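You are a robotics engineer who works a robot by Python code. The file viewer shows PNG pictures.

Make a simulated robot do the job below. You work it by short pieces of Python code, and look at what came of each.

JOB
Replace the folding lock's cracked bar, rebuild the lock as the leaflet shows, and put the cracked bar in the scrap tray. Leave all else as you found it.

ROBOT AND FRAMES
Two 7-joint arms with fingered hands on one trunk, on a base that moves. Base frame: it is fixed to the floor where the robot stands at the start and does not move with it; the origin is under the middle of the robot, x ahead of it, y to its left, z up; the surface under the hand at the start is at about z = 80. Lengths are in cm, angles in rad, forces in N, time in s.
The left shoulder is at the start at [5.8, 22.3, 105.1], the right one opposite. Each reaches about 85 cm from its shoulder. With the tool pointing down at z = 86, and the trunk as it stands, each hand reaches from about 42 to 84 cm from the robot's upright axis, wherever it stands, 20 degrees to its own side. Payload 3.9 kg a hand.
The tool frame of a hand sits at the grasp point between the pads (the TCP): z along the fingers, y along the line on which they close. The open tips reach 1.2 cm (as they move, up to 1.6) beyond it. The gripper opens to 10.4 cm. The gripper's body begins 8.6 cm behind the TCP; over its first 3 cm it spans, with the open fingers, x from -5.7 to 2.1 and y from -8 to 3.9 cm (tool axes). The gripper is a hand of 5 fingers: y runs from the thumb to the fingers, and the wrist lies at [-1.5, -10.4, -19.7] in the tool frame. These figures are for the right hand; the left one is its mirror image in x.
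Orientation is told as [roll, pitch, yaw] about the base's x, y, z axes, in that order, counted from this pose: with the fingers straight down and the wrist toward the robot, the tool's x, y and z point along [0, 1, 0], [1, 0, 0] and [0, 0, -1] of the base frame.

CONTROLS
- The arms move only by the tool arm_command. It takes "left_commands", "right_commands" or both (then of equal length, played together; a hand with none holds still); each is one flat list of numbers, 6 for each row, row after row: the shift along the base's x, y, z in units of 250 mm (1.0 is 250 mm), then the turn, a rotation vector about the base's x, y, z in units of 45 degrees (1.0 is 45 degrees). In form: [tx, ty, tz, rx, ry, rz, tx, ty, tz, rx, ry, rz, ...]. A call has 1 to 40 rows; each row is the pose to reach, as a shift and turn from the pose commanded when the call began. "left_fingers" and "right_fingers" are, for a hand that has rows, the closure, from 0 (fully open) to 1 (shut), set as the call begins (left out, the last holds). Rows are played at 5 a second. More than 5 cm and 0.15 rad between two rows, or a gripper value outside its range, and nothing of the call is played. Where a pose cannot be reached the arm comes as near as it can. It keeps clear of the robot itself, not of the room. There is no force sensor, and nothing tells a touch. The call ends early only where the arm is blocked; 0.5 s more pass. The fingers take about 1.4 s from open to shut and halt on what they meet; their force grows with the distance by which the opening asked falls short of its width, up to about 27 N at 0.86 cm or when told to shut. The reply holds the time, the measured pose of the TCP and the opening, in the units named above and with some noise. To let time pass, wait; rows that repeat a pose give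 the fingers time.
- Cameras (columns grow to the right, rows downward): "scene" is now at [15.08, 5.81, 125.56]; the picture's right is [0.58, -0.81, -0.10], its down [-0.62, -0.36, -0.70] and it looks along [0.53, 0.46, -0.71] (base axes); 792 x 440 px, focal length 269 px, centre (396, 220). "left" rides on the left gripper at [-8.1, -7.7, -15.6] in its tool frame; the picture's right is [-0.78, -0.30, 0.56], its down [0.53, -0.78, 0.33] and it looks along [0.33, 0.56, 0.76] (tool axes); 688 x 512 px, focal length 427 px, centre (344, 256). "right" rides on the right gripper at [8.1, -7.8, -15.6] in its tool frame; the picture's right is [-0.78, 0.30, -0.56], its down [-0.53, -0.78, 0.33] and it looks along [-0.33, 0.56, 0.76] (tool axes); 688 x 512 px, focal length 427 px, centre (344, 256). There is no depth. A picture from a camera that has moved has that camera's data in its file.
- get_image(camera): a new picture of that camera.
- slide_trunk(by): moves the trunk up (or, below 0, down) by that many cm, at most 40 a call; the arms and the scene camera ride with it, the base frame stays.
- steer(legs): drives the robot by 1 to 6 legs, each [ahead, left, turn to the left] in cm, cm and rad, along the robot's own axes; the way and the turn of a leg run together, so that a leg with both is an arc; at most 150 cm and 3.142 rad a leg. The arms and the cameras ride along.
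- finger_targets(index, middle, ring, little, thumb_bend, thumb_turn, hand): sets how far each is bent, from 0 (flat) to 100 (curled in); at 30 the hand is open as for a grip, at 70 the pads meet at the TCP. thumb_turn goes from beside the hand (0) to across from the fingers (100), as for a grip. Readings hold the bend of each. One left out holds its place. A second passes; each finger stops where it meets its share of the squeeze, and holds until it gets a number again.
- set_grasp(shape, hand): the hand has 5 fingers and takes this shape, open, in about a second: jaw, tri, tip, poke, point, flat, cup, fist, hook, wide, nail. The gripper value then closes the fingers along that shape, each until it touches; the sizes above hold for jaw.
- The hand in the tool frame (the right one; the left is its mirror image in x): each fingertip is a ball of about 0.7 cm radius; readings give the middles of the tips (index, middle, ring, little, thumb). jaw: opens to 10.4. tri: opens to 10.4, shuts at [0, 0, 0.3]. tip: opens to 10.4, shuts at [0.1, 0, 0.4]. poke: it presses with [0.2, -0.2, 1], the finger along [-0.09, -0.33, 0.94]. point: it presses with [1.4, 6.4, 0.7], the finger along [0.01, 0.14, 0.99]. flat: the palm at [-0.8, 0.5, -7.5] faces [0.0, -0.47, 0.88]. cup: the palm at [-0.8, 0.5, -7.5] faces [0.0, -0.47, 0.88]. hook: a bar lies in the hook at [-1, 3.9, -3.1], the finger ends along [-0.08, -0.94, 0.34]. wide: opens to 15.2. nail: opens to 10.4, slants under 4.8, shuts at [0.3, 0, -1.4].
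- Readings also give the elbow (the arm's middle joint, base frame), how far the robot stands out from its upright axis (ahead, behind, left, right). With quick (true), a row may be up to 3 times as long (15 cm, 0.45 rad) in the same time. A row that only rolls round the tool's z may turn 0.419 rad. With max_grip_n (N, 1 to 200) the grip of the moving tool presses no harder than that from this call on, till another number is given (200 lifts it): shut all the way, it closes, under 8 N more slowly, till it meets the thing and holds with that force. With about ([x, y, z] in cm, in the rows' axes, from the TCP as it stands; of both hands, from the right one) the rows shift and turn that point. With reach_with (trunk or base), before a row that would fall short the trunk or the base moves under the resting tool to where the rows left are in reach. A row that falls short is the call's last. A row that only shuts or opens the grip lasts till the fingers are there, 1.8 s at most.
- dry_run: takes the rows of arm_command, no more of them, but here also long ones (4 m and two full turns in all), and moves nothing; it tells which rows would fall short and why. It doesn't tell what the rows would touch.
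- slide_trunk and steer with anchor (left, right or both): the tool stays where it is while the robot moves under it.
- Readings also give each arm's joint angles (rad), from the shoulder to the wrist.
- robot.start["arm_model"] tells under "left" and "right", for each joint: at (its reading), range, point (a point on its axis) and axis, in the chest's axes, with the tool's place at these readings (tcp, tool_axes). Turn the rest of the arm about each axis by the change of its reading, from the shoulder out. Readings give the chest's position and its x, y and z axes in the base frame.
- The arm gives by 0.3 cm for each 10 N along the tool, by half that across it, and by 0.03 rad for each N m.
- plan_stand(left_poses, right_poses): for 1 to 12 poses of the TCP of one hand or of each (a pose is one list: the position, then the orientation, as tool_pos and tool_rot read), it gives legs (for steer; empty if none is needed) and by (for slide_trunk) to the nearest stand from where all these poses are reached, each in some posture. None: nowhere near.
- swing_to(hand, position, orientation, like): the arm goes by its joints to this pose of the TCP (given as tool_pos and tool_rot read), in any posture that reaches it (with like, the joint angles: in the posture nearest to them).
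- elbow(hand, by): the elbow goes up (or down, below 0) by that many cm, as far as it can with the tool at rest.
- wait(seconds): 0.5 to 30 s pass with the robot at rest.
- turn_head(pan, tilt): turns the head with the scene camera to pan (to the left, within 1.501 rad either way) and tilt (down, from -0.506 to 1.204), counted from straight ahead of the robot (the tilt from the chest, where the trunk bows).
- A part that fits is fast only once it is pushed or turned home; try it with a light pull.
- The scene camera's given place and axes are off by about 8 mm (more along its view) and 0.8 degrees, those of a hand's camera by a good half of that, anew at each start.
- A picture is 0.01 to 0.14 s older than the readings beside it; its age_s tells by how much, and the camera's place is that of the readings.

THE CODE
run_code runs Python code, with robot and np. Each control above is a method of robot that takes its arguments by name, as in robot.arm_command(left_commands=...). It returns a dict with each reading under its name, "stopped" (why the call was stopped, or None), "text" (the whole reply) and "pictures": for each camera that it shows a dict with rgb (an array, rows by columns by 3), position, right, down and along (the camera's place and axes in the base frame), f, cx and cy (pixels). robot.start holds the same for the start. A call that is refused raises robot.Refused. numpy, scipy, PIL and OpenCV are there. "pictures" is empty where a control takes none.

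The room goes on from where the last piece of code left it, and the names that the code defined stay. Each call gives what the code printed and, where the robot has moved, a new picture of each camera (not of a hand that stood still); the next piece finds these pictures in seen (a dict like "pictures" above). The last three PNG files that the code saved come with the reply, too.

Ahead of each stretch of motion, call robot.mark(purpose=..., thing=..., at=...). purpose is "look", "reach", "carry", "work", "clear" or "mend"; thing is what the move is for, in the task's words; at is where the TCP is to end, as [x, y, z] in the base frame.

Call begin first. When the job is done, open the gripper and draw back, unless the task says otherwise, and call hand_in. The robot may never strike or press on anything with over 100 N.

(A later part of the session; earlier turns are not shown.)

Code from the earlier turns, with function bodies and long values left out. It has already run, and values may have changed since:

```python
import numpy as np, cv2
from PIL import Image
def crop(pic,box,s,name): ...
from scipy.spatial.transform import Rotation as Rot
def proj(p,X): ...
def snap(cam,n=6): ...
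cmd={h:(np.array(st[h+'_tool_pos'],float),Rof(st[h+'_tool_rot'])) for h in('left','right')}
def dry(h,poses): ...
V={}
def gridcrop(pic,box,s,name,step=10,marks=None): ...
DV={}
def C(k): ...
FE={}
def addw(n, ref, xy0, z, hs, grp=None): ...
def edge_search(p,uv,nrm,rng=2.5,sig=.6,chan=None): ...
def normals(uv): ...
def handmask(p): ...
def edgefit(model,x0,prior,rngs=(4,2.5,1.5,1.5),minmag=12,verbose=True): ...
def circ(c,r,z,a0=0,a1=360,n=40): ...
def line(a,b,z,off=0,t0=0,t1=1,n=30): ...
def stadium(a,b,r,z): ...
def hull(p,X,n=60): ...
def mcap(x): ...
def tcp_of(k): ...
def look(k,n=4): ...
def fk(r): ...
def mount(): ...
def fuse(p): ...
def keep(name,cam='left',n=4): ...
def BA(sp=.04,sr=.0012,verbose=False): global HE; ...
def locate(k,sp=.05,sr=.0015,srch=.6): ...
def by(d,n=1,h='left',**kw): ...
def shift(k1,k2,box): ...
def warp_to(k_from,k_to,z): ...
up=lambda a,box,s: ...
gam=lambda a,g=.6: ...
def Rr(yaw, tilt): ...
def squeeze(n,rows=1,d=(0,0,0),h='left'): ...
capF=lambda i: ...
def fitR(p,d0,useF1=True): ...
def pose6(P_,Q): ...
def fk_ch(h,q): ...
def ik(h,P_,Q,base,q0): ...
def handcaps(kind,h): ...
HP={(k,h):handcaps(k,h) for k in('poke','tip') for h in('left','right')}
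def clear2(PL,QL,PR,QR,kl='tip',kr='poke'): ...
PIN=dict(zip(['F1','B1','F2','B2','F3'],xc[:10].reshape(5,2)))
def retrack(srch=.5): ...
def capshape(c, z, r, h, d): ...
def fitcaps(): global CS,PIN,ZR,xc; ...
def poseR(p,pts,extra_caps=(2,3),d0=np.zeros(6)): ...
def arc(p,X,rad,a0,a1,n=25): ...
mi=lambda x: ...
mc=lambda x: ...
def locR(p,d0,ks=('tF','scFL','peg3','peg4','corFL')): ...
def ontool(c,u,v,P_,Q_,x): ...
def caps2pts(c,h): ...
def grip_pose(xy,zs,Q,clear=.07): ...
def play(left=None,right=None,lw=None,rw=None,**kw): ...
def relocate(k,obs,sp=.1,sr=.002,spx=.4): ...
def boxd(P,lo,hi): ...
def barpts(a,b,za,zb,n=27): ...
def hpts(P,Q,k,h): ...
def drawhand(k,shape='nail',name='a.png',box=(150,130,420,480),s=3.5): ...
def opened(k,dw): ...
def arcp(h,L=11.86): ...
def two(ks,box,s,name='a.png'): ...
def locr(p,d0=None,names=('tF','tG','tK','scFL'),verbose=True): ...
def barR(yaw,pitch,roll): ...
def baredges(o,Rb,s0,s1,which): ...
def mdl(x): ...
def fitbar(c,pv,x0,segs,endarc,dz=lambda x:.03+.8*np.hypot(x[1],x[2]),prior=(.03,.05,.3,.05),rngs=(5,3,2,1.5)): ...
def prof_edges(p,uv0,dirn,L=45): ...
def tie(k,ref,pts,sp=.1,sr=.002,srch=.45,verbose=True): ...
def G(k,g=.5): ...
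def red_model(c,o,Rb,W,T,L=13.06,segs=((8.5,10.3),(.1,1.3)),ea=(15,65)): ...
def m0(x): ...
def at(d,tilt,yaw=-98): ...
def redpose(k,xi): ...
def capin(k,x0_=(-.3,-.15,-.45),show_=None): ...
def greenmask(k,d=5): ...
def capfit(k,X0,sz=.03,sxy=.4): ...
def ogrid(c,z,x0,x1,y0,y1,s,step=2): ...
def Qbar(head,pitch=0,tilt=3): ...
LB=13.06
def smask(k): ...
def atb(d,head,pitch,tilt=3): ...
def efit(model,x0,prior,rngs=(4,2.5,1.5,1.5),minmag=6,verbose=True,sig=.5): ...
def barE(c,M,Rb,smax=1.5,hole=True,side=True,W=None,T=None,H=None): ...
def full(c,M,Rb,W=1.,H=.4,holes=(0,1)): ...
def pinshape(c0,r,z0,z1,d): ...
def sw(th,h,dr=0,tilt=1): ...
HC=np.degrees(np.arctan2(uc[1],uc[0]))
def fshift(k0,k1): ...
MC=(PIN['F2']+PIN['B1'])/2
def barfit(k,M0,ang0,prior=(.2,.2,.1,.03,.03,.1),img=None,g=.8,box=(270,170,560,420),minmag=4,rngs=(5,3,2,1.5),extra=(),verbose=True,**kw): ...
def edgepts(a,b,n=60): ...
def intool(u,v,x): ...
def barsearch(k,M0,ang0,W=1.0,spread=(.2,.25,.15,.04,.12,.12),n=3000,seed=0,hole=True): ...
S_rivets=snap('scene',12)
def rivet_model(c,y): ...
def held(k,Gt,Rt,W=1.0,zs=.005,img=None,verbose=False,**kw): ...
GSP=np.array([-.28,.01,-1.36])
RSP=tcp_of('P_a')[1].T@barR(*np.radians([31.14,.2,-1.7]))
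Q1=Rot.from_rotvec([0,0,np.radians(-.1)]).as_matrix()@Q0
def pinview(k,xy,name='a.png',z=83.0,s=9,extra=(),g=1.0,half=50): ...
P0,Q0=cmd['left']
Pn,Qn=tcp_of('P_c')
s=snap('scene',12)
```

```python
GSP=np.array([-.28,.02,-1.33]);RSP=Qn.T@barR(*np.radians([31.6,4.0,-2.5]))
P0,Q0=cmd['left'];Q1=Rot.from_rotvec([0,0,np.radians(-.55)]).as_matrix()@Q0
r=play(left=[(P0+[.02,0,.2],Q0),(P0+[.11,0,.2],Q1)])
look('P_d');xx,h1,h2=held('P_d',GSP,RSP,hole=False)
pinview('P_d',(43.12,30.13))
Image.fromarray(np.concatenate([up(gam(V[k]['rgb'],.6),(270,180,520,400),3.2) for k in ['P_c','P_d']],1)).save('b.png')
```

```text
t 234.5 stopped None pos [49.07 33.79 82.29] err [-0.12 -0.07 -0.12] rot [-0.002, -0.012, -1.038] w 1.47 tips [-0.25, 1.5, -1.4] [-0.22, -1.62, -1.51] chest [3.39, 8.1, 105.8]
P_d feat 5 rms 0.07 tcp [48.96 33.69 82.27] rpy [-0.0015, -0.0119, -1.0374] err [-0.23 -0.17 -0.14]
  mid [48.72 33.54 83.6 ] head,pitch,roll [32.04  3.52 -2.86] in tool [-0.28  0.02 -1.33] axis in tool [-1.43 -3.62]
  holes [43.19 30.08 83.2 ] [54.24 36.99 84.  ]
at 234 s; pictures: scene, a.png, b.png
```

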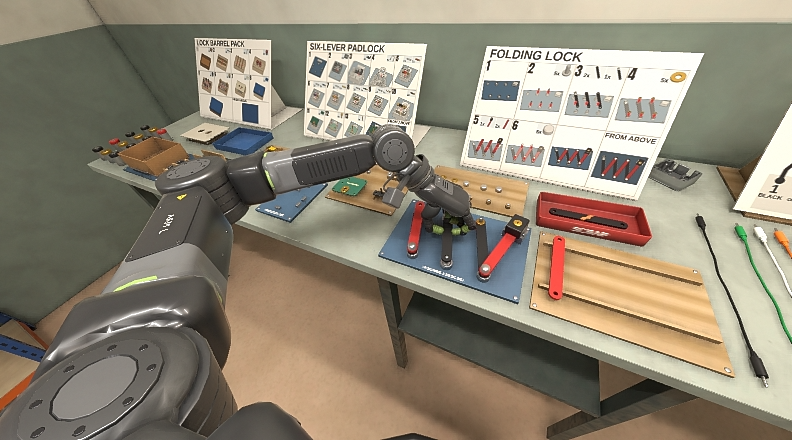

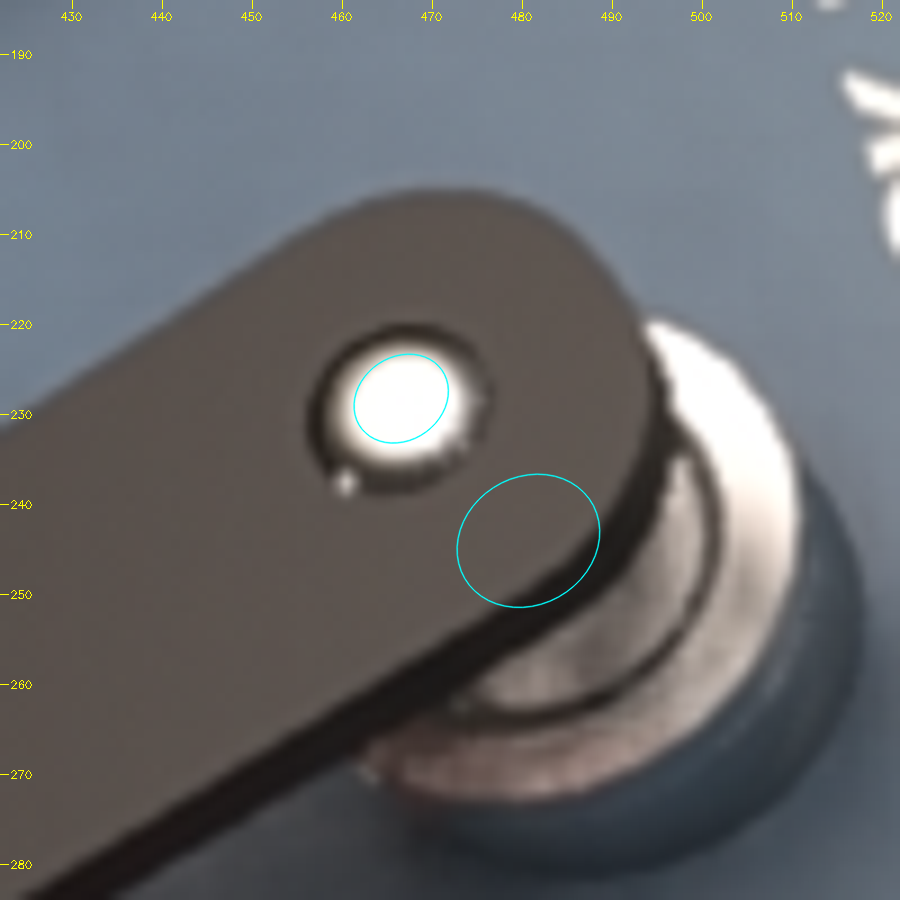

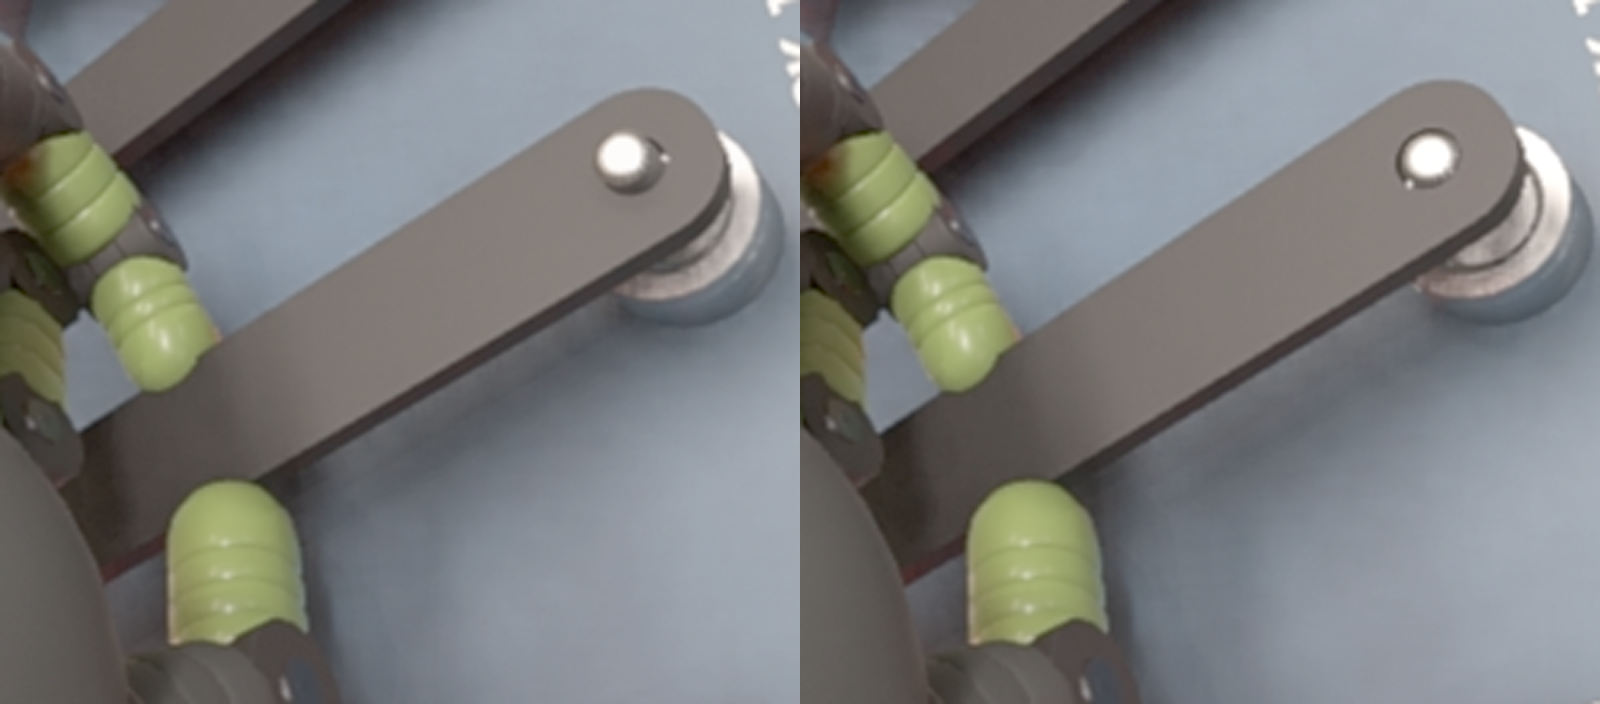

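```python
def fit2(k,x0,prior,W=1.0,hole=False,img=None,g=.8,minmag=4):
    # x: near hole xyz, heading, far-end z, roll
    c=G(k,g);c['_hm']=smask(k)
    def pose(x):
        Rb=barR(x[3],np.arcsin((x[4]-x[2])/LB),x[5]);return x[:3]+Rb[:,0]*LB/2,Rb
    x=efit(lambda x:barE(c,*pose(x),W=W,hole=hole),x0,prior,rngs=(4,2,1.5),minmag=minmag)
    M,Rb=pose(x);P_,Q_=tcp_of(k);print('   near',x[:3],'far',x[:3]+Rb[:,0]*LB,'head',round(np.degrees(x[3]),2),'mid in tool',Q_.T@(M-P_))
    if img:gridcrop(c,(270,170,560,420),4,img,step=50,marks=[(m[1],(0,255,0)) for m in barE(c,M,Rb,W=W,hole=hole)])
    return x
for k,zn,zf in (('C_f',82.26,82.26),('C_e',82.26,82.26),('P_c',83.0,83.9),('P_d',83.3,83.9)):
    print(k);fit2(k,[43.1,30.1,zn,np.radians(31.3),zf,-.03],[.2,.2,.005,.03,.005,.03])
    fit2(k,[43.1,30.1,zn,np.radians(31.3),zf,-.03],[.2,.2,.2,.03,.005,.03])
crop(S_rivets,(425,195,475,280),12,'a.png')
```

```text
C_f
fit [43.04, 30.111, 82.26, 0.54, 82.26, -0.006] sd [0.005, 0.005, 0.005, 0.001, 0.005, 0.006] n 99 mad 0.14
   near [43.04 30.11 82.26] far [54.24 36.83 82.26] head 30.94 mid in tool [-0.29  0.03 -1.36]
fit [43.083, 30.046, 82.129, 0.546, 82.26, -0.018] sd [0.023, 0.034, 0.068, 0.003, 0.005, 0.008] n 98 mad 0.13
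   near [43.08 30.05 82.13] far [54.24 36.83 82.26] head 31.28 mid in tool [-0.29  0.07 -1.29]
C_e
fit [43.051, 30.141, 82.259, 0.54, 82.26, -0.019] sd [0.005, 0.005, 0.005, 0.001, 0.005, 0.006] n 105 mad 0.16
   near [43.05 30.14 82.26] far [54.25 36.86 82.26] head 30.96 mid in tool [-0.46  0.1  -1.37]
fit [43.1, 30.06, 82.101, 0.548, 82.26, -0.032] sd [0.021, 0.034, 0.066, 0.003, 0.005, 0.008] n 106 mad 0.16
   near [43.1  30.06 82.1 ] far [54.25 36.86 82.26] head 31.4 mid in tool [-0.46  0.14 -1.29]
P_c
fit [43.075, 30.101, 83.0, 0.551, 83.9, -0.041] sd [0.005, 0.005, 0.005, 0.001, 0.005, 0.006] n 101 mad 0.12
   near [43.07 30.1  83.  ] far [54.17 36.92 83.9 ] head 31.58 mid in tool [-0.28  0.01 -1.35]
fit [43.092, 30.075, 82.945, 0.554, 83.9, -0.046] sd [0.021, 0.032, 0.066, 0.003, 0.005, 0.008] n 100 mad 0.09
   near [43.09 30.07 82.95] far [54.17 36.92 83.9 ] head 31.71 mid in tool [-0.28  0.03 -1.32]
P_d
fit [43.159, 30.13, 83.3, 0.55, 83.9, -0.042] sd [0.005, 0.005, 0.005, 0.001, 0.005, 0.006] n 98 mad 0.11
   near [43.16 30.13 83.3 ] far [54.28 36.95 83.9 ] head 31.53 mid in tool [-0.28  0.02 -1.33]
fit [43.169, 30.115, 83.268, 0.552, 83.9, -0.045] sd [0.021, 0.032, 0.064, 0.003, 0.005, 0.008] n 98 mad 0.09
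   near [43.17 30.11 83.27] far [54.28 36.95 83.9 ] head 31.61 mid in tool [-0.28  0.03 -1.32]
at 234 s; pictures: a.png
```

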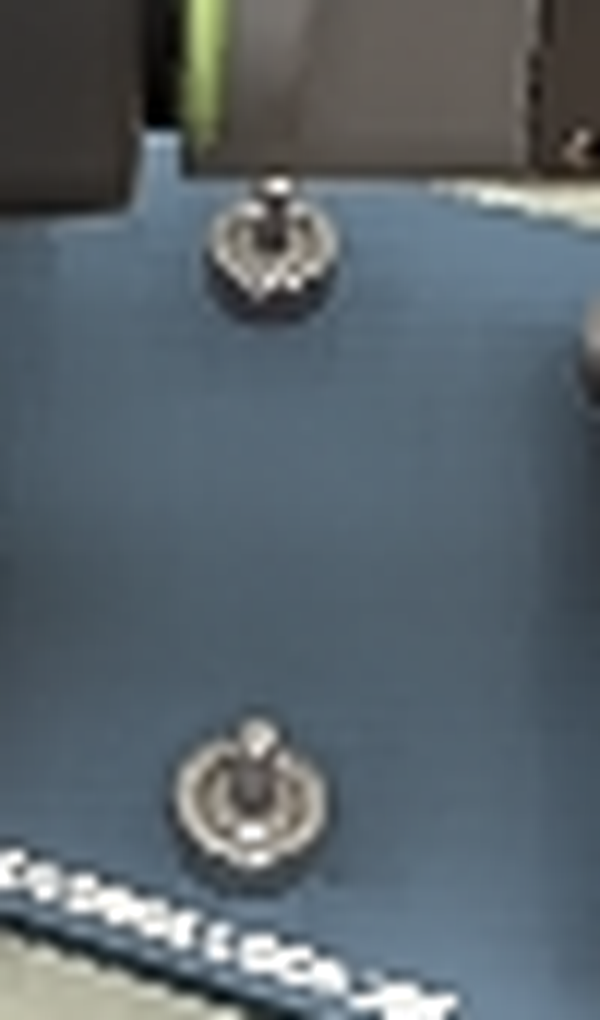

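```python
def rot_about(pose,Gt,rv,d=(0,0,0)):
    P0,Q0=pose;M=P0+Q0@Gt;Q1=Rot.from_rotvec(rv).as_matrix()@Q0;return (M+np.array(d,float)-Q1@Gt,Q1)
ua=np.array([np.cos(np.radians(HC)),np.sin(np.radians(HC)),0]);ul=np.array([-ua[1],ua[0],0])
pv=lambda deg:-ul*np.radians(deg)   # pitch: far end up
p1=rot_about(cmd['left'],GSP,pv(4.0))
p2=rot_about(p1,GSP,[0,0,np.radians(-.5)],-ul*.05-ua*.02)
r=play(left=[p1,p2])
look('P_e');Pn,Qn=tcp_of('P_e');mz=(Pn+Qn@GSP)[2];print('mid z',mz)
for p_ in (4,5,6):
    dz=np.sin(np.radians(p_))*LB/2;fit2('P_e',[43.1,30.1,mz-dz,np.radians(31.1),mz+dz,-.04],[.2,.2,.005,.03,.005,.03])
pinview('P_e',(43.12,30.13))
Image.fromarray(np.concatenate([up(gam(V[k]['rgb'],.6),(270,180,520,400),3.2) for k in ['P_b','P_e']],1)).save('b.png')
```

```text
t 235.1 stopped None pos [49.09 33.7  82.21] err [-0.18 -0.15 -0.22] rot [0.074, -0.008, -1.048] w 1.47 tips [-0.25, 1.5, -1.4] [-0.22, -1.62, -1.51] chest [3.36, 8.1, 105.8]
P_e feat 6 rms 0.1 tcp [49.11 33.7  82.27] rpy [0.0702, -0.0117, -1.0459] err [-0.17 -0.15 -0.16]
mid z 83.57632785302624
fit [43.139, 30.264, 83.12, 0.522, 84.032, -0.025] sd [0.005, 0.005, 0.005, 0.001, 0.005, 0.006] n 98 mad 0.15
   near [43.14 30.26 83.12] far [54.43 36.76 84.03] head 29.92 mid in tool [-0.28  0.02 -1.33]
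fit [43.181, 30.21, 83.007, 0.532, 84.145, -0.034] sd [0.005, 0.005, 0.005, 0.001, 0.005, 0.006] n 97 mad 0.12
   near [43.18 30.21 83.01] far [54.39 36.81 84.15] head 30.49 mid in tool [-0.28  0.02 -1.33]
fit [43.223, 30.157, 82.894, 0.542, 84.259, -0.042] sd [0.005, 0.005, 0.005, 0.001, 0.005, 0.006] n 97 mad 0.09
   near [43.22 30.16 82.89] far [54.35 36.86 84.26] head 31.07 mid in tool [-0.29  0.02 -1.33]
at 235 s; pictures: scene, left, a.png, b.png
```

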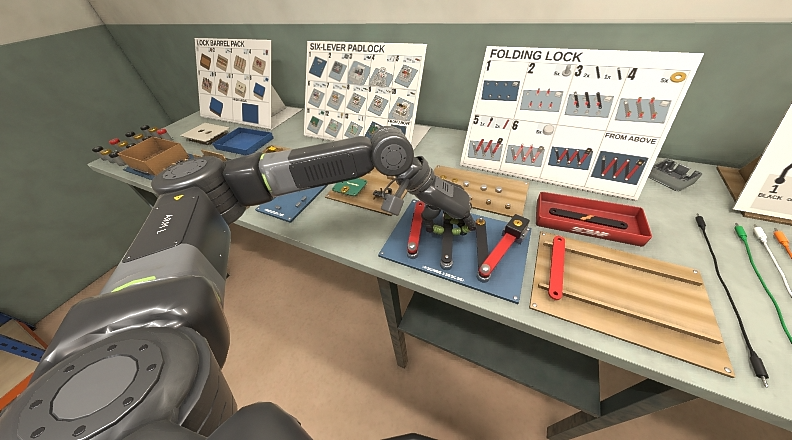

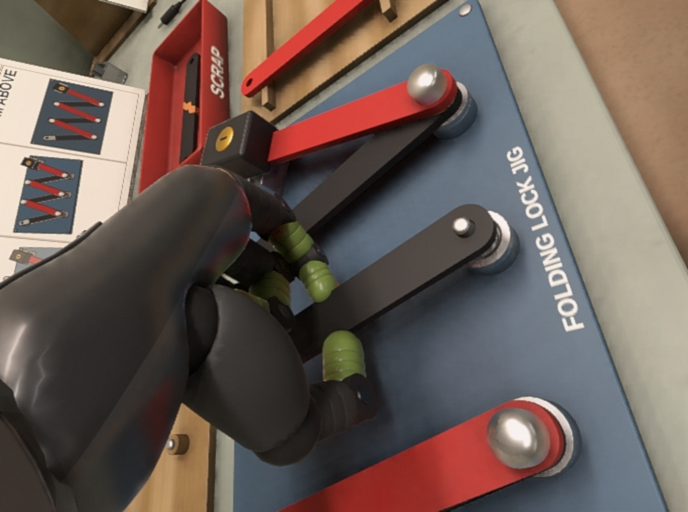

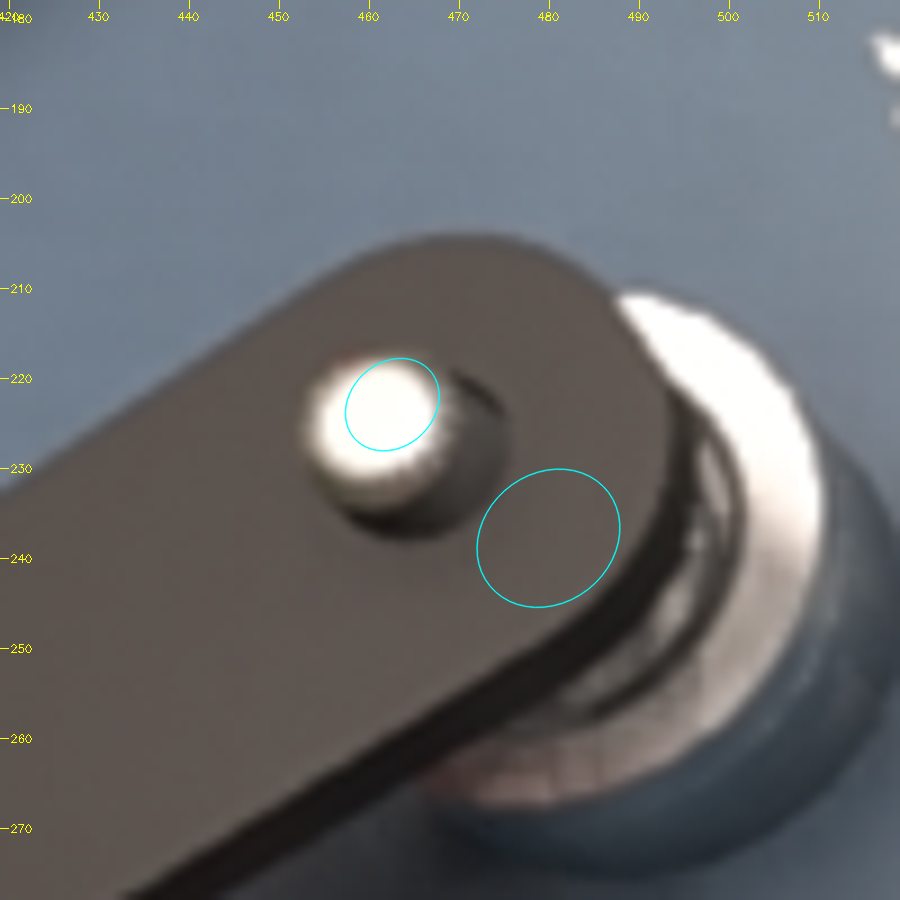

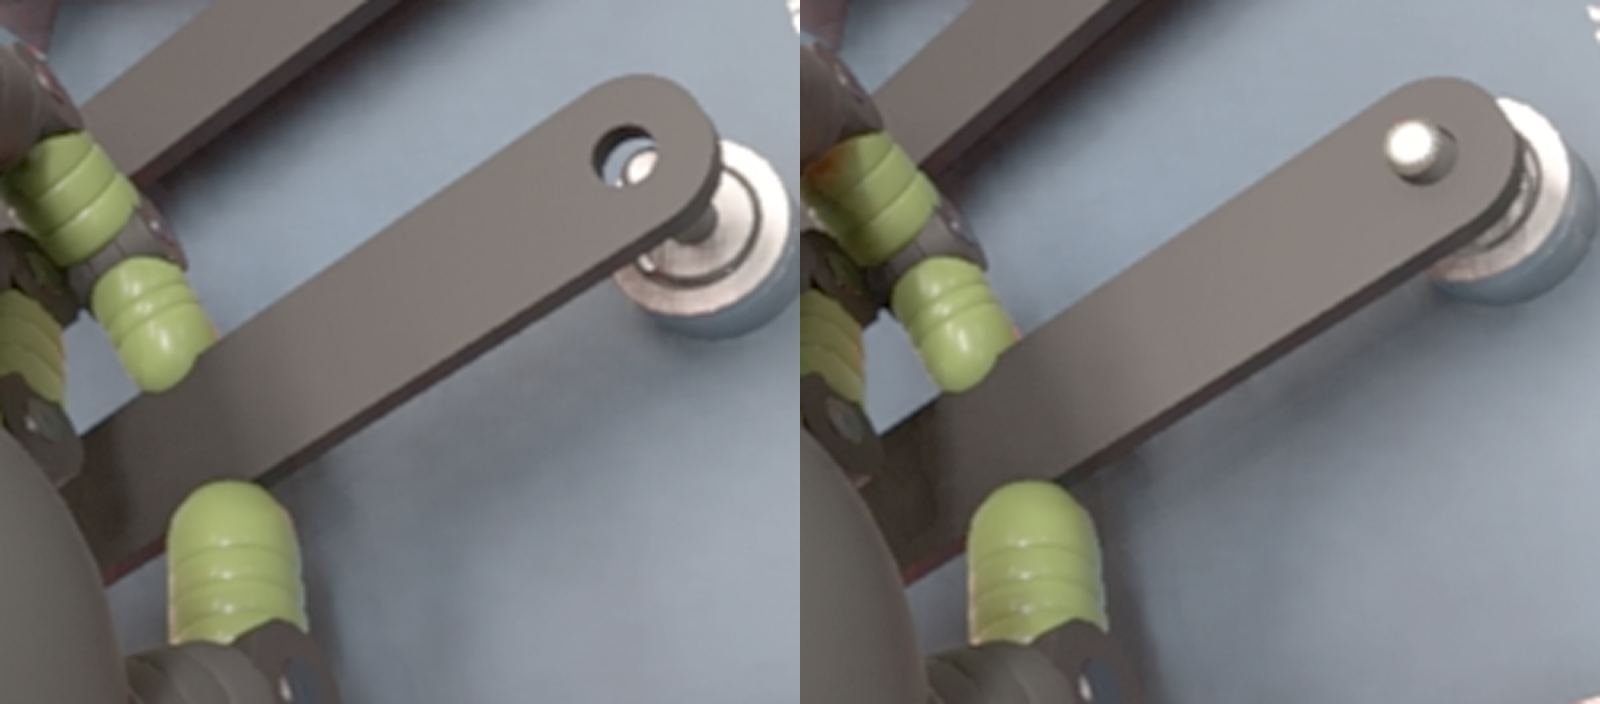

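```python
GN_=GSP+np.array([-LB/2,0,0.15])
p0=cmd['left']
ps=[rot_about(p0,GN_,pv(-a),-ua*.06+ul*.015) for a in (1.0,2.2,3.4,4.6)]
r=play(left=ps)
look('P_f');Pn,Qn=tcp_of('P_f');mz=(Pn+Qn@GSP)[2];print('mid z',mz)
for p_ in (0,2,4,6,8):
    dz=np.sin(np.radians(p_))*LB/2;fit2('P_f',[43.1,30.1,mz-dz,np.radians(31.1),mz+dz,-.04],[.2,.2,.005,.03,.005,.03])
pinview('P_f',(43.12,30.13))
Image.fromarray(np.concatenate([up(gam(V[k]['rgb'],.6),(270,180,520,400),3.2) for k in ['P_e','P_f']],1)).save('b.png')
```

```text
t 236.1 stopped None pos [49.09 33.74 81.85] err [-0.06 -0.05 -0.03] rot [-0.008, -0.013, -1.047] w 1.38 tips [-0.38, 1.39, -1.31] [-0.34, -1.52, -1.56] chest [3.4, 8.11, 105.8]
P_f feat 5 rms 0.09 tcp [49.01 33.62 81.87] rpy [-0.0057, -0.0128, -1.0488] err [-0.14 -0.18 -0.02]
mid z 83.20014681427759
fit [43.082, 30.194, 83.2, 0.535, 83.2, -0.029] sd [0.008, 0.012, 0.005, 0.002, 0.005, 0.015] n 41 mad 0.39
   near [43.08 30.19 83.2 ] far [54.32 36.85 83.2 ] head 30.66 mid in tool [-0.32 -0.06 -1.33]
fit [43.025, 30.34, 82.971, 0.493, 83.428, 0.029] sd [0.005, 0.005, 0.005, 0.001, 0.005, 0.006] n 99 mad 0.17
   near [43.02 30.34 82.97] far [54.52 36.51 83.43] head 28.23 mid in tool [-0.31  0.06 -1.33]
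fit [43.094, 30.23, 82.745, 0.512, 83.656, 0.014] sd [0.005, 0.005, 0.005, 0.001, 0.005, 0.006] n 98 mad 0.1
   near [43.09 30.23 82.74] far [54.45 36.62 83.66] head 29.35 mid in tool [-0.31  0.07 -1.33]
fit [43.161, 30.119, 82.518, 0.532, 83.882, -0.002] sd [0.005, 0.006, 0.005, 0.002, 0.005, 0.006] n 96 mad 0.18
   near [43.16 30.12 82.52] far [54.35 36.71 83.88] head 30.49 mid in tool [-0.33  0.07 -1.33]
fit [43.221, 30.005, 82.292, 0.553, 84.109, -0.018] sd [0.006, 0.006, 0.005, 0.002, 0.005, 0.007] n 97 mad 0.3
   near [43.22 30.   82.29] far [54.23 36.79 84.11] head 31.66 mid in tool [-0.36  0.06 -1.33]
at 236 s; pictures: scene, left, a.png, b.png
```

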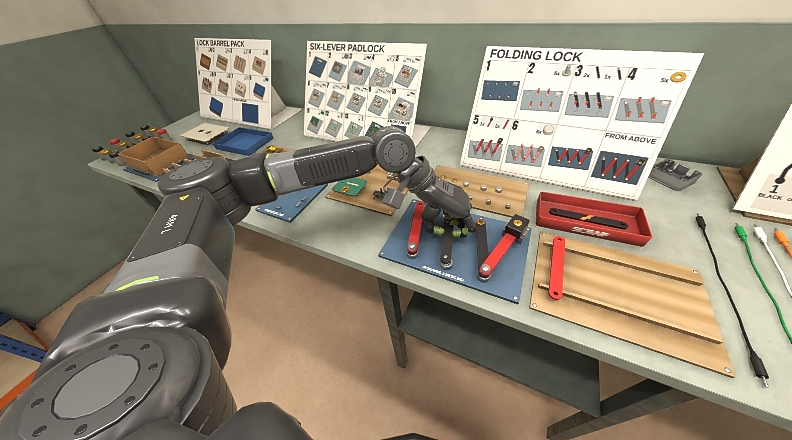

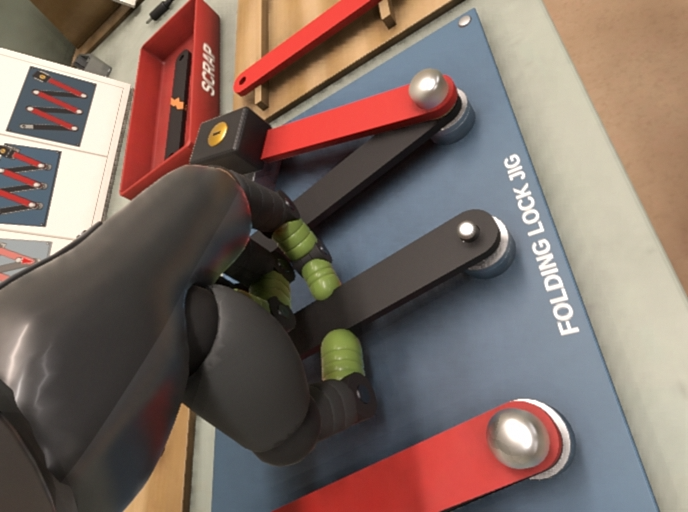

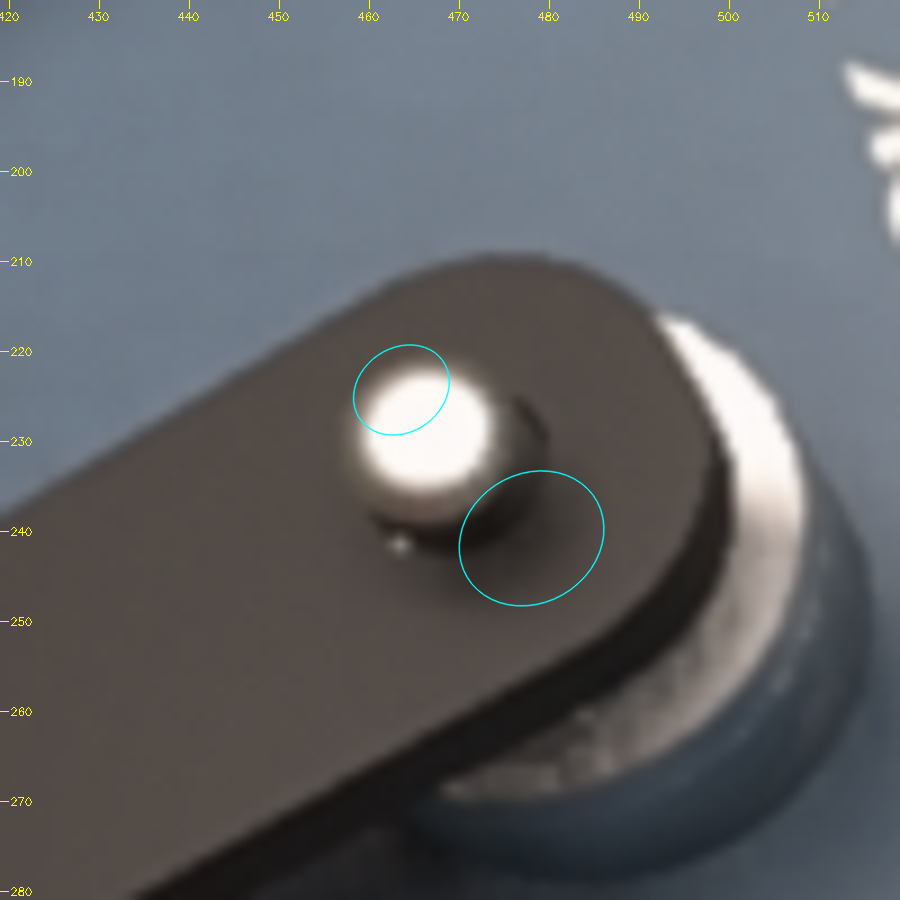

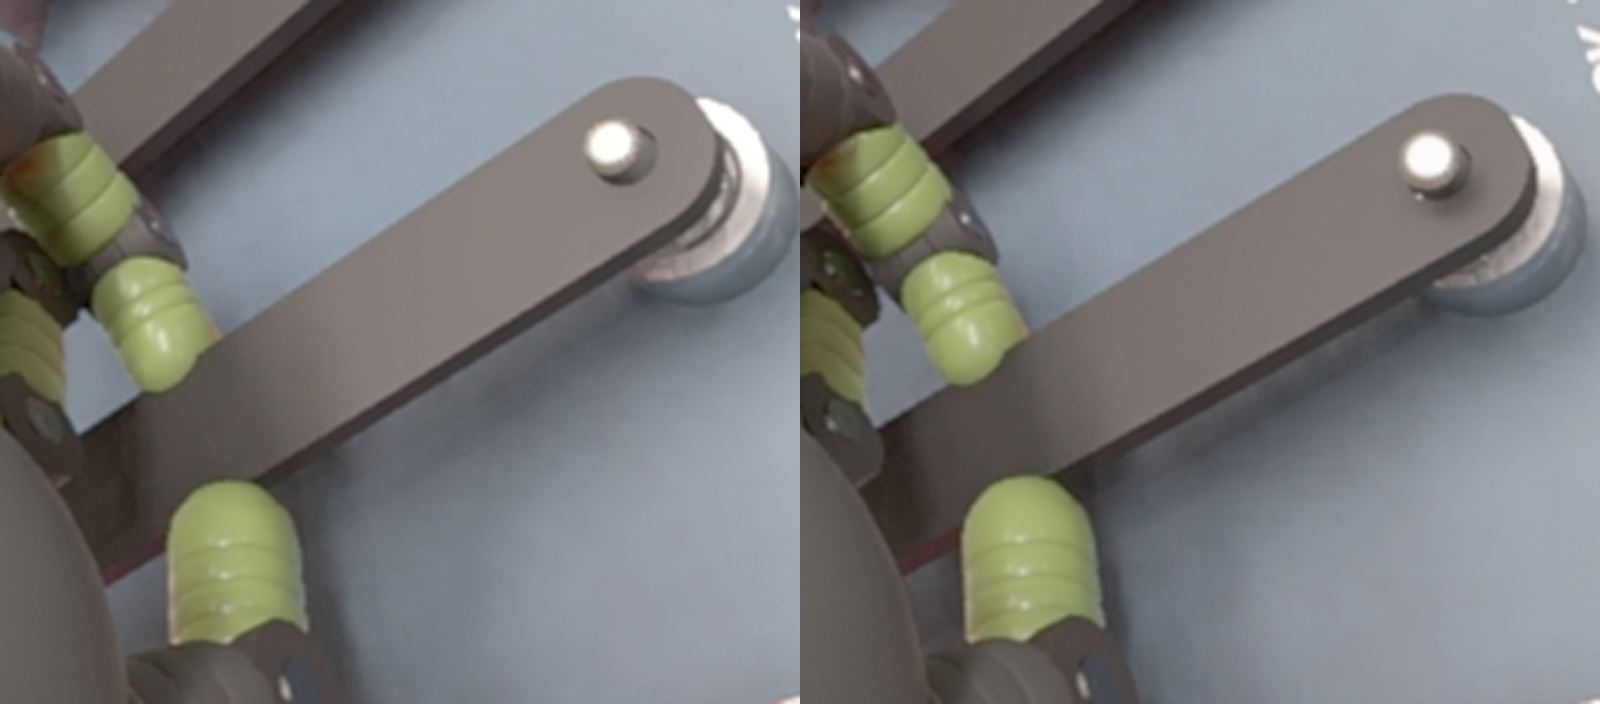

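```python
print(HP.keys(),{k:v[0].shape for k,v in HP.items()})
PL,QL=tcp_of('P_f');aL,rL=HP['nail','left'];WL=PL+aL@QL.T
MTr=np.array([8.1,-7.8,-15.6]);MRr=np.array([[-.78,.30,-.56],[-.53,-.78,.33],[-.33,.56,.76]])
def vis(P_,Q_,X,WL=WL,rL=rL):
    c=P_+Q_@MTr;d=np.array(X)-c;L=np.linalg.norm(d);u=d/L;t=np.clip((WL-c)@u,0,L-1.5)
    cl=(np.linalg.norm(WL-c-t[:,None]*u,axis=1)-rL).min();q=MRr@(Q_.T@d);return cl,np.array([344+427*q[0]/q[2],256+427*q[1]/q[2]]),L
XB=np.r_[PIN['B1'],83.3]
for P_,yaw,tilt in [((69,16,91),65,18),((66,18,90),65,18),((66,20,89),70,25),((63,18,89),70,25),((68,22,89),65,25),((66,22,88),65,35),((64,20,88),60,10),((70,25,89),60,15),((70,25,89),70,15)]:
    Q_=Rr(yaw,tilt);cl,uv,L=vis(np.array(P_,float),Q_,XB)
    print(P_,yaw,tilt,'cam',np.round(P_+Q_@MTr,1),'clear',round(cl,2),uv.round(),round(L),'hands',round(clear2(PL,QL,np.array(P_,float),Q_,'nail'),1),dry('right',[(np.array(P_,float),Q_)])[:110].replace('\n',' '))
```

```text
dict_keys([('poke', 'left'), ('poke', 'right'), ('tip', 'left'), ('tip', 'right'), ('nail', 'left')]) {('poke', 'left'): (145, 3), ('poke', 'right'): (145, 3), ('tip', 'left'): (154, 3), ('tip', 'right'): (154, 3), ('nail', 'left'): (162, 3)}
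(69, 16, 91) 65 18 cam [ 56.5   8.3 103.4] clear -0.19 [-1. 52.] 35 hands 20.6 right hand would fall short: row 1 (row 1: joint 7 at its end (1 is at the shoulder); short by 13.3 cm and 0.2
(66, 18, 90) 65 18 cam [ 53.5  10.3 102.4] clear -0.53 [57. 82.] 33 hands 16.9 right hand would fall short: row 1 (row 1: joint 7 at its end (1 is at the shoulder); short by 9.2 cm and 0.14
(66, 20, 89) 70 25 cam [53.7  9.9 99.8] clear -0.4 [ 74. 113.] 32 hands 15.6 right hand would fall short: row 1 (row 1: joint 7 at its end (1 is at the shoulder); short by 12.3 cm and 0.2
(63, 18, 89) 70 25 cam [50.7  7.9 99.8] clear -0.44 [129. 120.] 34 hands 14.3 right hand would fall short: row 1 (row 1: joint 7 at its end (1 is at the shoulder); short by 9.8 cm and 0.17
(68, 22, 89) 65 25 cam [54.9 13.  99.8] clear -0.35 [ -9. 112.] 29 hands 15.8 right hand would fall short: row 1 (row 1: joint 7 at its end (1 is at the shoulder); short by 8.9 cm and 0.14
(66, 22, 88) 65 35 cam [52.2 11.5 96.3] clear -0.25 [ 24. 141.] 29 hands 13.8 every row is in reach right fingertips at the last pose, as now bent (base frame): [[65.6, 22.0, 87.5], [65.4,
(64, 20, 88) 60 10 cam [ 51.8  15.1 102. ] clear -0.59 [84. 65.] 29 hands 13.6 right hand would fall short: row 1 (row 1: joint 7 at its end (1 is at the shoulder); short by 2.3 cm and 0.03
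(70, 25, 89) 60 15 cam [ 57.2  19.  102. ] clear 0.12 [-102.  119.] 26 hands 14.9 right hand would fall short: row 1 (row 1: joint 7 at its end (1 is at the shoulder); short by 7.8 cm and 0.08
(70, 25, 89) 70 15 cam [ 58.4  16.9 102. ] clear 0.26 [-21.  99.] 28 hands 15.9 right hand would fall short: row 1 (row 1: joint 7 at its end (1 is at the shoulder); short by 16.0 cm and 0.2
at 236 s; pictures: scene
```

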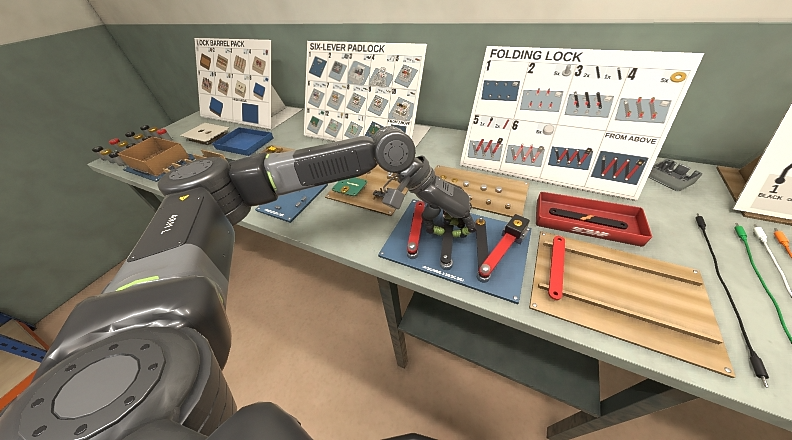

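```python
robot.mark(purpose='clear',thing='spare black bar',at=[float(v) for v in cmd['left'][0]])
r=play(left=[cmd['left']]*3,lw=2.6)
look('P_g');Pn,Qn=tcp_of('P_g')
for zn,zf in ((82.26,82.26),(82.35,83.9)):
    y=barsearch('P_g',np.r_[MC,(zn+zf)/2],[np.radians(31),np.arcsin((zf-zn)/LB),0],spread=(.15,.15,.01,.02,.002,.05),n=1000,hole=False)
    Rb=barR(*y[3:]);fit2('P_g',np.r_[(y[:3]-Rb[:,0]*LB/2)[:2],zn,y[3],zf,y[5]],[.2,.2,.005,.03,.005,.05])
pinview('P_g',(43.12,30.13))
Image.fromarray(np.concatenate([up(gam(V[k]['rgb'],.6),(270,180,520,400),3.2) for k in ['P_f','P_g']],1)).save('b.png')
```

```text
t 237.9 stopped None pos [49.05 33.74 81.83] err [-0.1  -0.05 -0.05] rot [-0.008, -0.013, -1.047] w 2.65 tips [-0.28, 2.1, -1.44] [-0.18, -2.08, -1.51] chest [3.38, 8.1, 105.8]
P_g feat 5 rms 0.09 tcp [49.02 33.68 81.82] rpy [-0.0058, -0.0125, -1.0484] err [-0.13 -0.12 -0.07]
fit [43.187, 30.24, 82.259, 0.536, 82.26, -0.019] sd [0.005, 0.005, 0.005, 0.001, 0.005, 0.006] n 103 mad 0.13
   near [43.19 30.24 82.26] far [54.42 36.91 82.26] head 30.71 mid in tool [-0.24 -0.02 -0.44]
fit [43.162, 30.276, 82.35, 0.608, 83.9, 0.03] sd [0.005, 0.006, 0.005, 0.002, 0.005, 0.007] n 100 mad 0.31
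   near [43.16 30.28 82.35] far [53.81 37.68 83.9 ] head 34.82 mid in tool [-0.32 -0.51 -1.31]
at 238 s; pictures: scene, left, a.png, b.png
```

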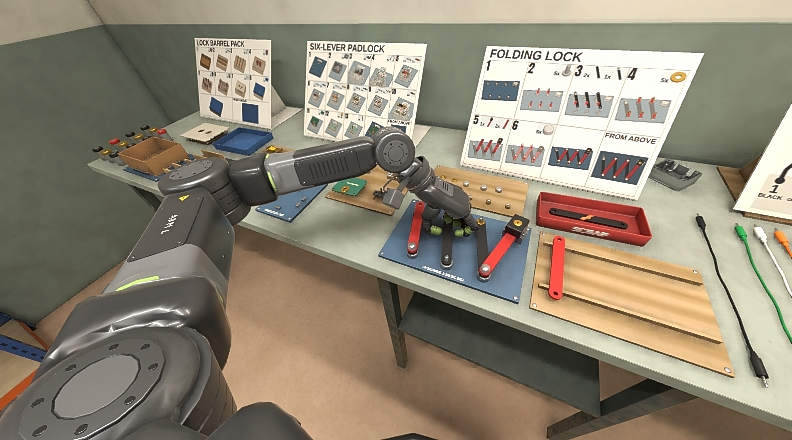

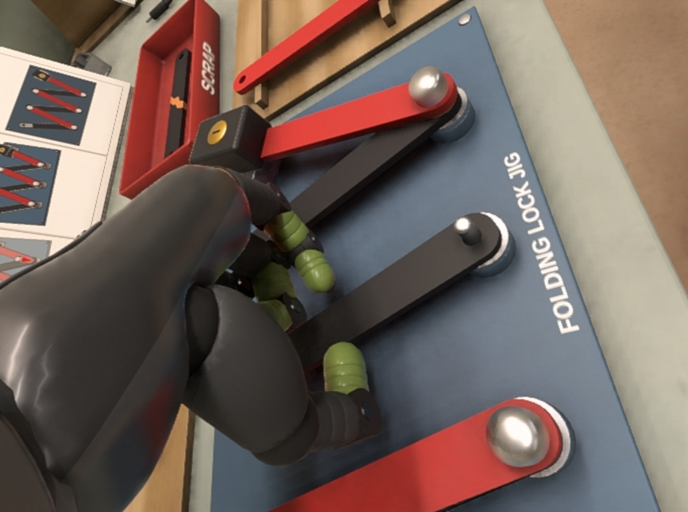

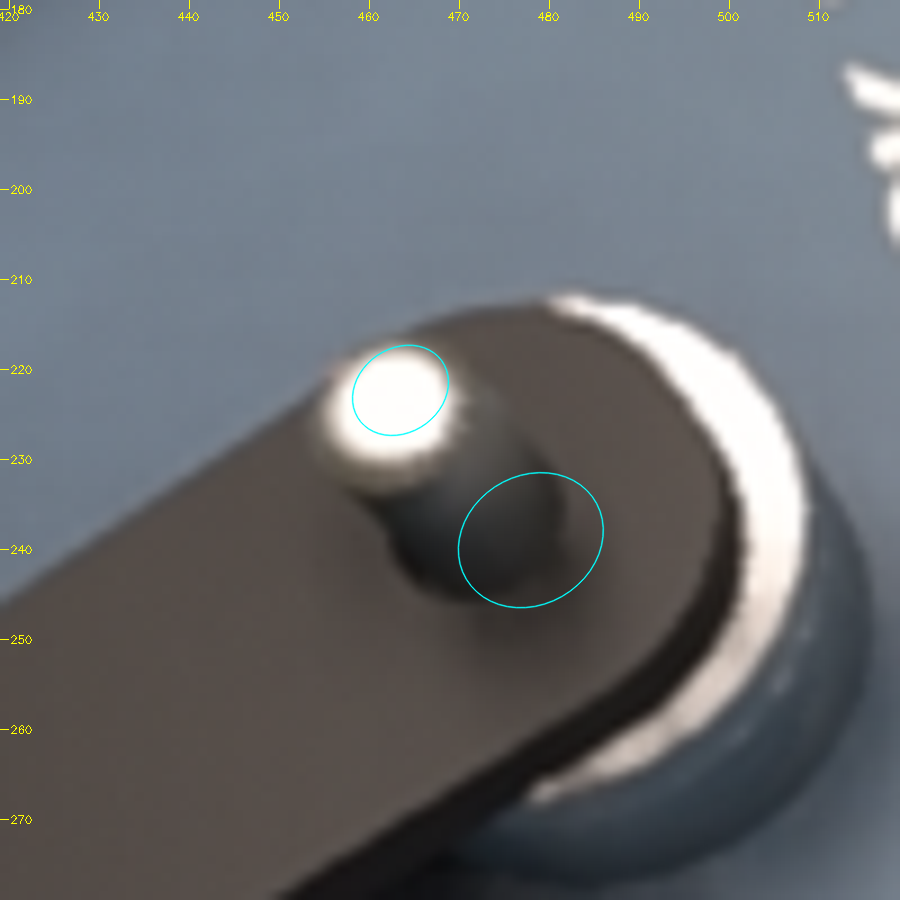

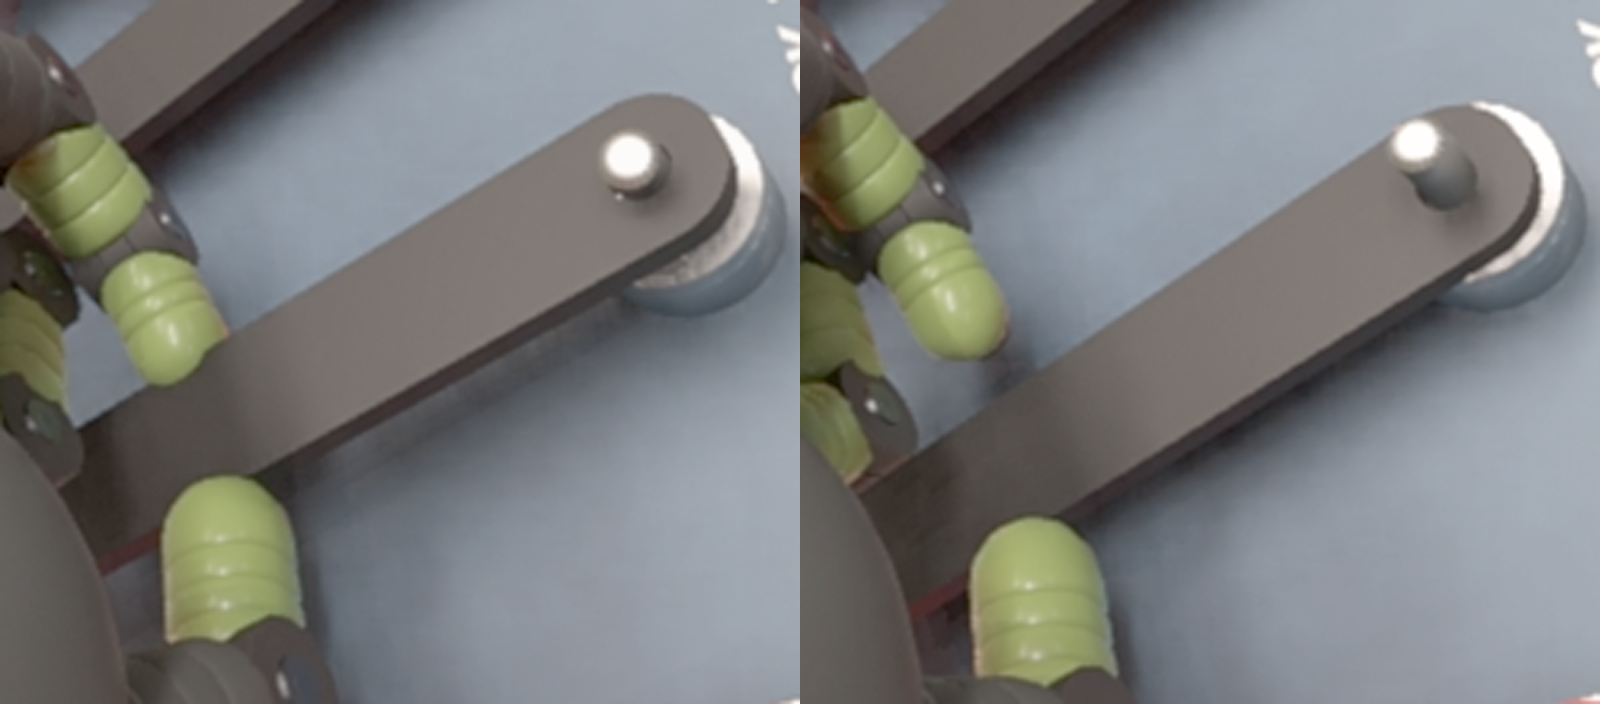

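```python
def sheet(ks,name,s=.8,cols=2):
    ims=[cv2.putText(cv2.resize(V[k]['rgb'],None,fx=s,fy=s,interpolation=cv2.INTER_AREA if s<1 else cv2.INTER_CUBIC),k,(5,18),0,.6,(255,255,0),2) for k in ks]
    while len(ims)%cols:ims.append(np.zeros_like(ims[0]))
    Image.fromarray(np.concatenate([np.concatenate(ims[i:i+cols],1) for i in range(0,len(ims),cols)],0)).save(name)
sheet(['W1_a','W1_d','W1_f','W2_a','W2_g','W2_h'],'a.png',.85,3)
sheet(['B1_a','B1_d','F2_a','F2_d','park3_a','park1_b'],'b.png',.85,3)
for k in ['W1_a','W1_b','W1_c','W1_d','W1_e','W1_f','W2_a','W2_b','W2_c','W2_d','W2_e','W2_f','W2_g','W2_h','B1_a','B1_d','F2_a','F2_d','park3_a','park1_b']:
    r_=V[k]['r'];print(k,tcp_of(k)[0],r_['left_tool_pos'],r_['left_tool_rot'],r_['left_grip_width'],r_['left_fingertips'][0],r_['left_fingertips'][4],k in DV)
print({k:(np.round(f['X'],2).tolist(),f['hs'],f['ref'],len(f['obs'])) for k,f in FE.items()})
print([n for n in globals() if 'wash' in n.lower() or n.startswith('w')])
```

```text
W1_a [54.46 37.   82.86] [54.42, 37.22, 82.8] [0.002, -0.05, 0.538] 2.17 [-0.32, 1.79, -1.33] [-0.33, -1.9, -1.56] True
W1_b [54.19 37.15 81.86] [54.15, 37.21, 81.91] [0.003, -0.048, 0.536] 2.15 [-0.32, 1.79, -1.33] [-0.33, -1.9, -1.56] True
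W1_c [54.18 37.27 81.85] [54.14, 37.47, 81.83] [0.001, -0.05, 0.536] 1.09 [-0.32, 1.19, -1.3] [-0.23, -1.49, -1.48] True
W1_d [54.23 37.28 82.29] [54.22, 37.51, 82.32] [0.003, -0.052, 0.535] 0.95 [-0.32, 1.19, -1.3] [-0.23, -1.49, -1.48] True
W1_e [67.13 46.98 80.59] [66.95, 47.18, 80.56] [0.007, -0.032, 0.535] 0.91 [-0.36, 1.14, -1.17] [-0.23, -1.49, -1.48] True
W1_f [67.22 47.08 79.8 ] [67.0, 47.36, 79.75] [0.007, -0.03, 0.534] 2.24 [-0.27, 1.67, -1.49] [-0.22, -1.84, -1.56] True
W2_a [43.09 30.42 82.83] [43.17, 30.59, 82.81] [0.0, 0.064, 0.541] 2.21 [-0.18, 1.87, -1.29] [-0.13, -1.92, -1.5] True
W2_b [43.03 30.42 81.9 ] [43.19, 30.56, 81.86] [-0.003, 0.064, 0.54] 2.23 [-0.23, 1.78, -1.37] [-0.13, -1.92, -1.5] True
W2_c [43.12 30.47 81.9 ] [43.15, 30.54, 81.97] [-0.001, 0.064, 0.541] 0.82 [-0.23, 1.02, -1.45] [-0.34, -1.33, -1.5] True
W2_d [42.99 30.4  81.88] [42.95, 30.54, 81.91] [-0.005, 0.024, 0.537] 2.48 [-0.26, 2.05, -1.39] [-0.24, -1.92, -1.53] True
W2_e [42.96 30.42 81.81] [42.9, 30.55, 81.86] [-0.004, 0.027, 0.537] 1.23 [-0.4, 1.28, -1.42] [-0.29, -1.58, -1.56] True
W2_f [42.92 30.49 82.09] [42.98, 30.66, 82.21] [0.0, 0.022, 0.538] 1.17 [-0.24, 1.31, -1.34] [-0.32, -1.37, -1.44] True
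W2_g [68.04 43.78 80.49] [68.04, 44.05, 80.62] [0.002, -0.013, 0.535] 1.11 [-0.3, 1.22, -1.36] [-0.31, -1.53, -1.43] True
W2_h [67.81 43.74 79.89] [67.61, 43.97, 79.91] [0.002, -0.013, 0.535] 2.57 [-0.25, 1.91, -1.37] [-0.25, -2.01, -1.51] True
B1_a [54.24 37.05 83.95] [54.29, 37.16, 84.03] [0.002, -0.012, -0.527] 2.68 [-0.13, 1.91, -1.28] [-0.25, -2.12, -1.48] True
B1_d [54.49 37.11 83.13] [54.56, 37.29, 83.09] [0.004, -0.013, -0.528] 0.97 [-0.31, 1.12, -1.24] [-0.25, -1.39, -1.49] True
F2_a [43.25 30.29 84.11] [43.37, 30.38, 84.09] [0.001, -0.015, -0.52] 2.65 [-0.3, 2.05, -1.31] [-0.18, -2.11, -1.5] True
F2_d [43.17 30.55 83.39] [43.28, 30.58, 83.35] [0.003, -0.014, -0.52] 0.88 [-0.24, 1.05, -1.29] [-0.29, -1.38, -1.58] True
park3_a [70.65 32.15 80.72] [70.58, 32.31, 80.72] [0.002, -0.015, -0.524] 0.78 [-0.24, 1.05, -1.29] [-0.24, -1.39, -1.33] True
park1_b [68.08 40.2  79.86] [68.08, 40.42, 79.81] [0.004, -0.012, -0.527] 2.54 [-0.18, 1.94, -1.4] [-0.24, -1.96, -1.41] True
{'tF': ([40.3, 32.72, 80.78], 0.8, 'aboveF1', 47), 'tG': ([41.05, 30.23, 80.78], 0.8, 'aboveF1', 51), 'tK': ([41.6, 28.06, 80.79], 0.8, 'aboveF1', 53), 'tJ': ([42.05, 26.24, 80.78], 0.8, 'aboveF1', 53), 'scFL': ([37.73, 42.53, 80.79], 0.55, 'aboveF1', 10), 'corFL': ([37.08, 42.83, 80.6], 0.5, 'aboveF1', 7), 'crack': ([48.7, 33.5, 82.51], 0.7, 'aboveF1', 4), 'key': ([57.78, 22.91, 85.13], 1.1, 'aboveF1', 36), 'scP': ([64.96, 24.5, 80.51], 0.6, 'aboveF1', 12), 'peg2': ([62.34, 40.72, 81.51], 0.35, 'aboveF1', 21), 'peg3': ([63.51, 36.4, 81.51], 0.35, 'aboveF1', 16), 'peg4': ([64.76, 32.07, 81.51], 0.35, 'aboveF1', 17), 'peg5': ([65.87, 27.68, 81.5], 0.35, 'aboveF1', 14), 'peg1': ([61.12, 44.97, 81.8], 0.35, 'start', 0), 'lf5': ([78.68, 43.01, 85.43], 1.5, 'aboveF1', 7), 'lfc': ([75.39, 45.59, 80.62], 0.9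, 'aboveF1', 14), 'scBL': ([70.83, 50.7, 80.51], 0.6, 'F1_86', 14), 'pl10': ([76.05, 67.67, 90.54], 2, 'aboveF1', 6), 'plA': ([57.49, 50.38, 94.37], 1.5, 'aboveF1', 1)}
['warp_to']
at 238 s; pictures: a.png, b.png
```

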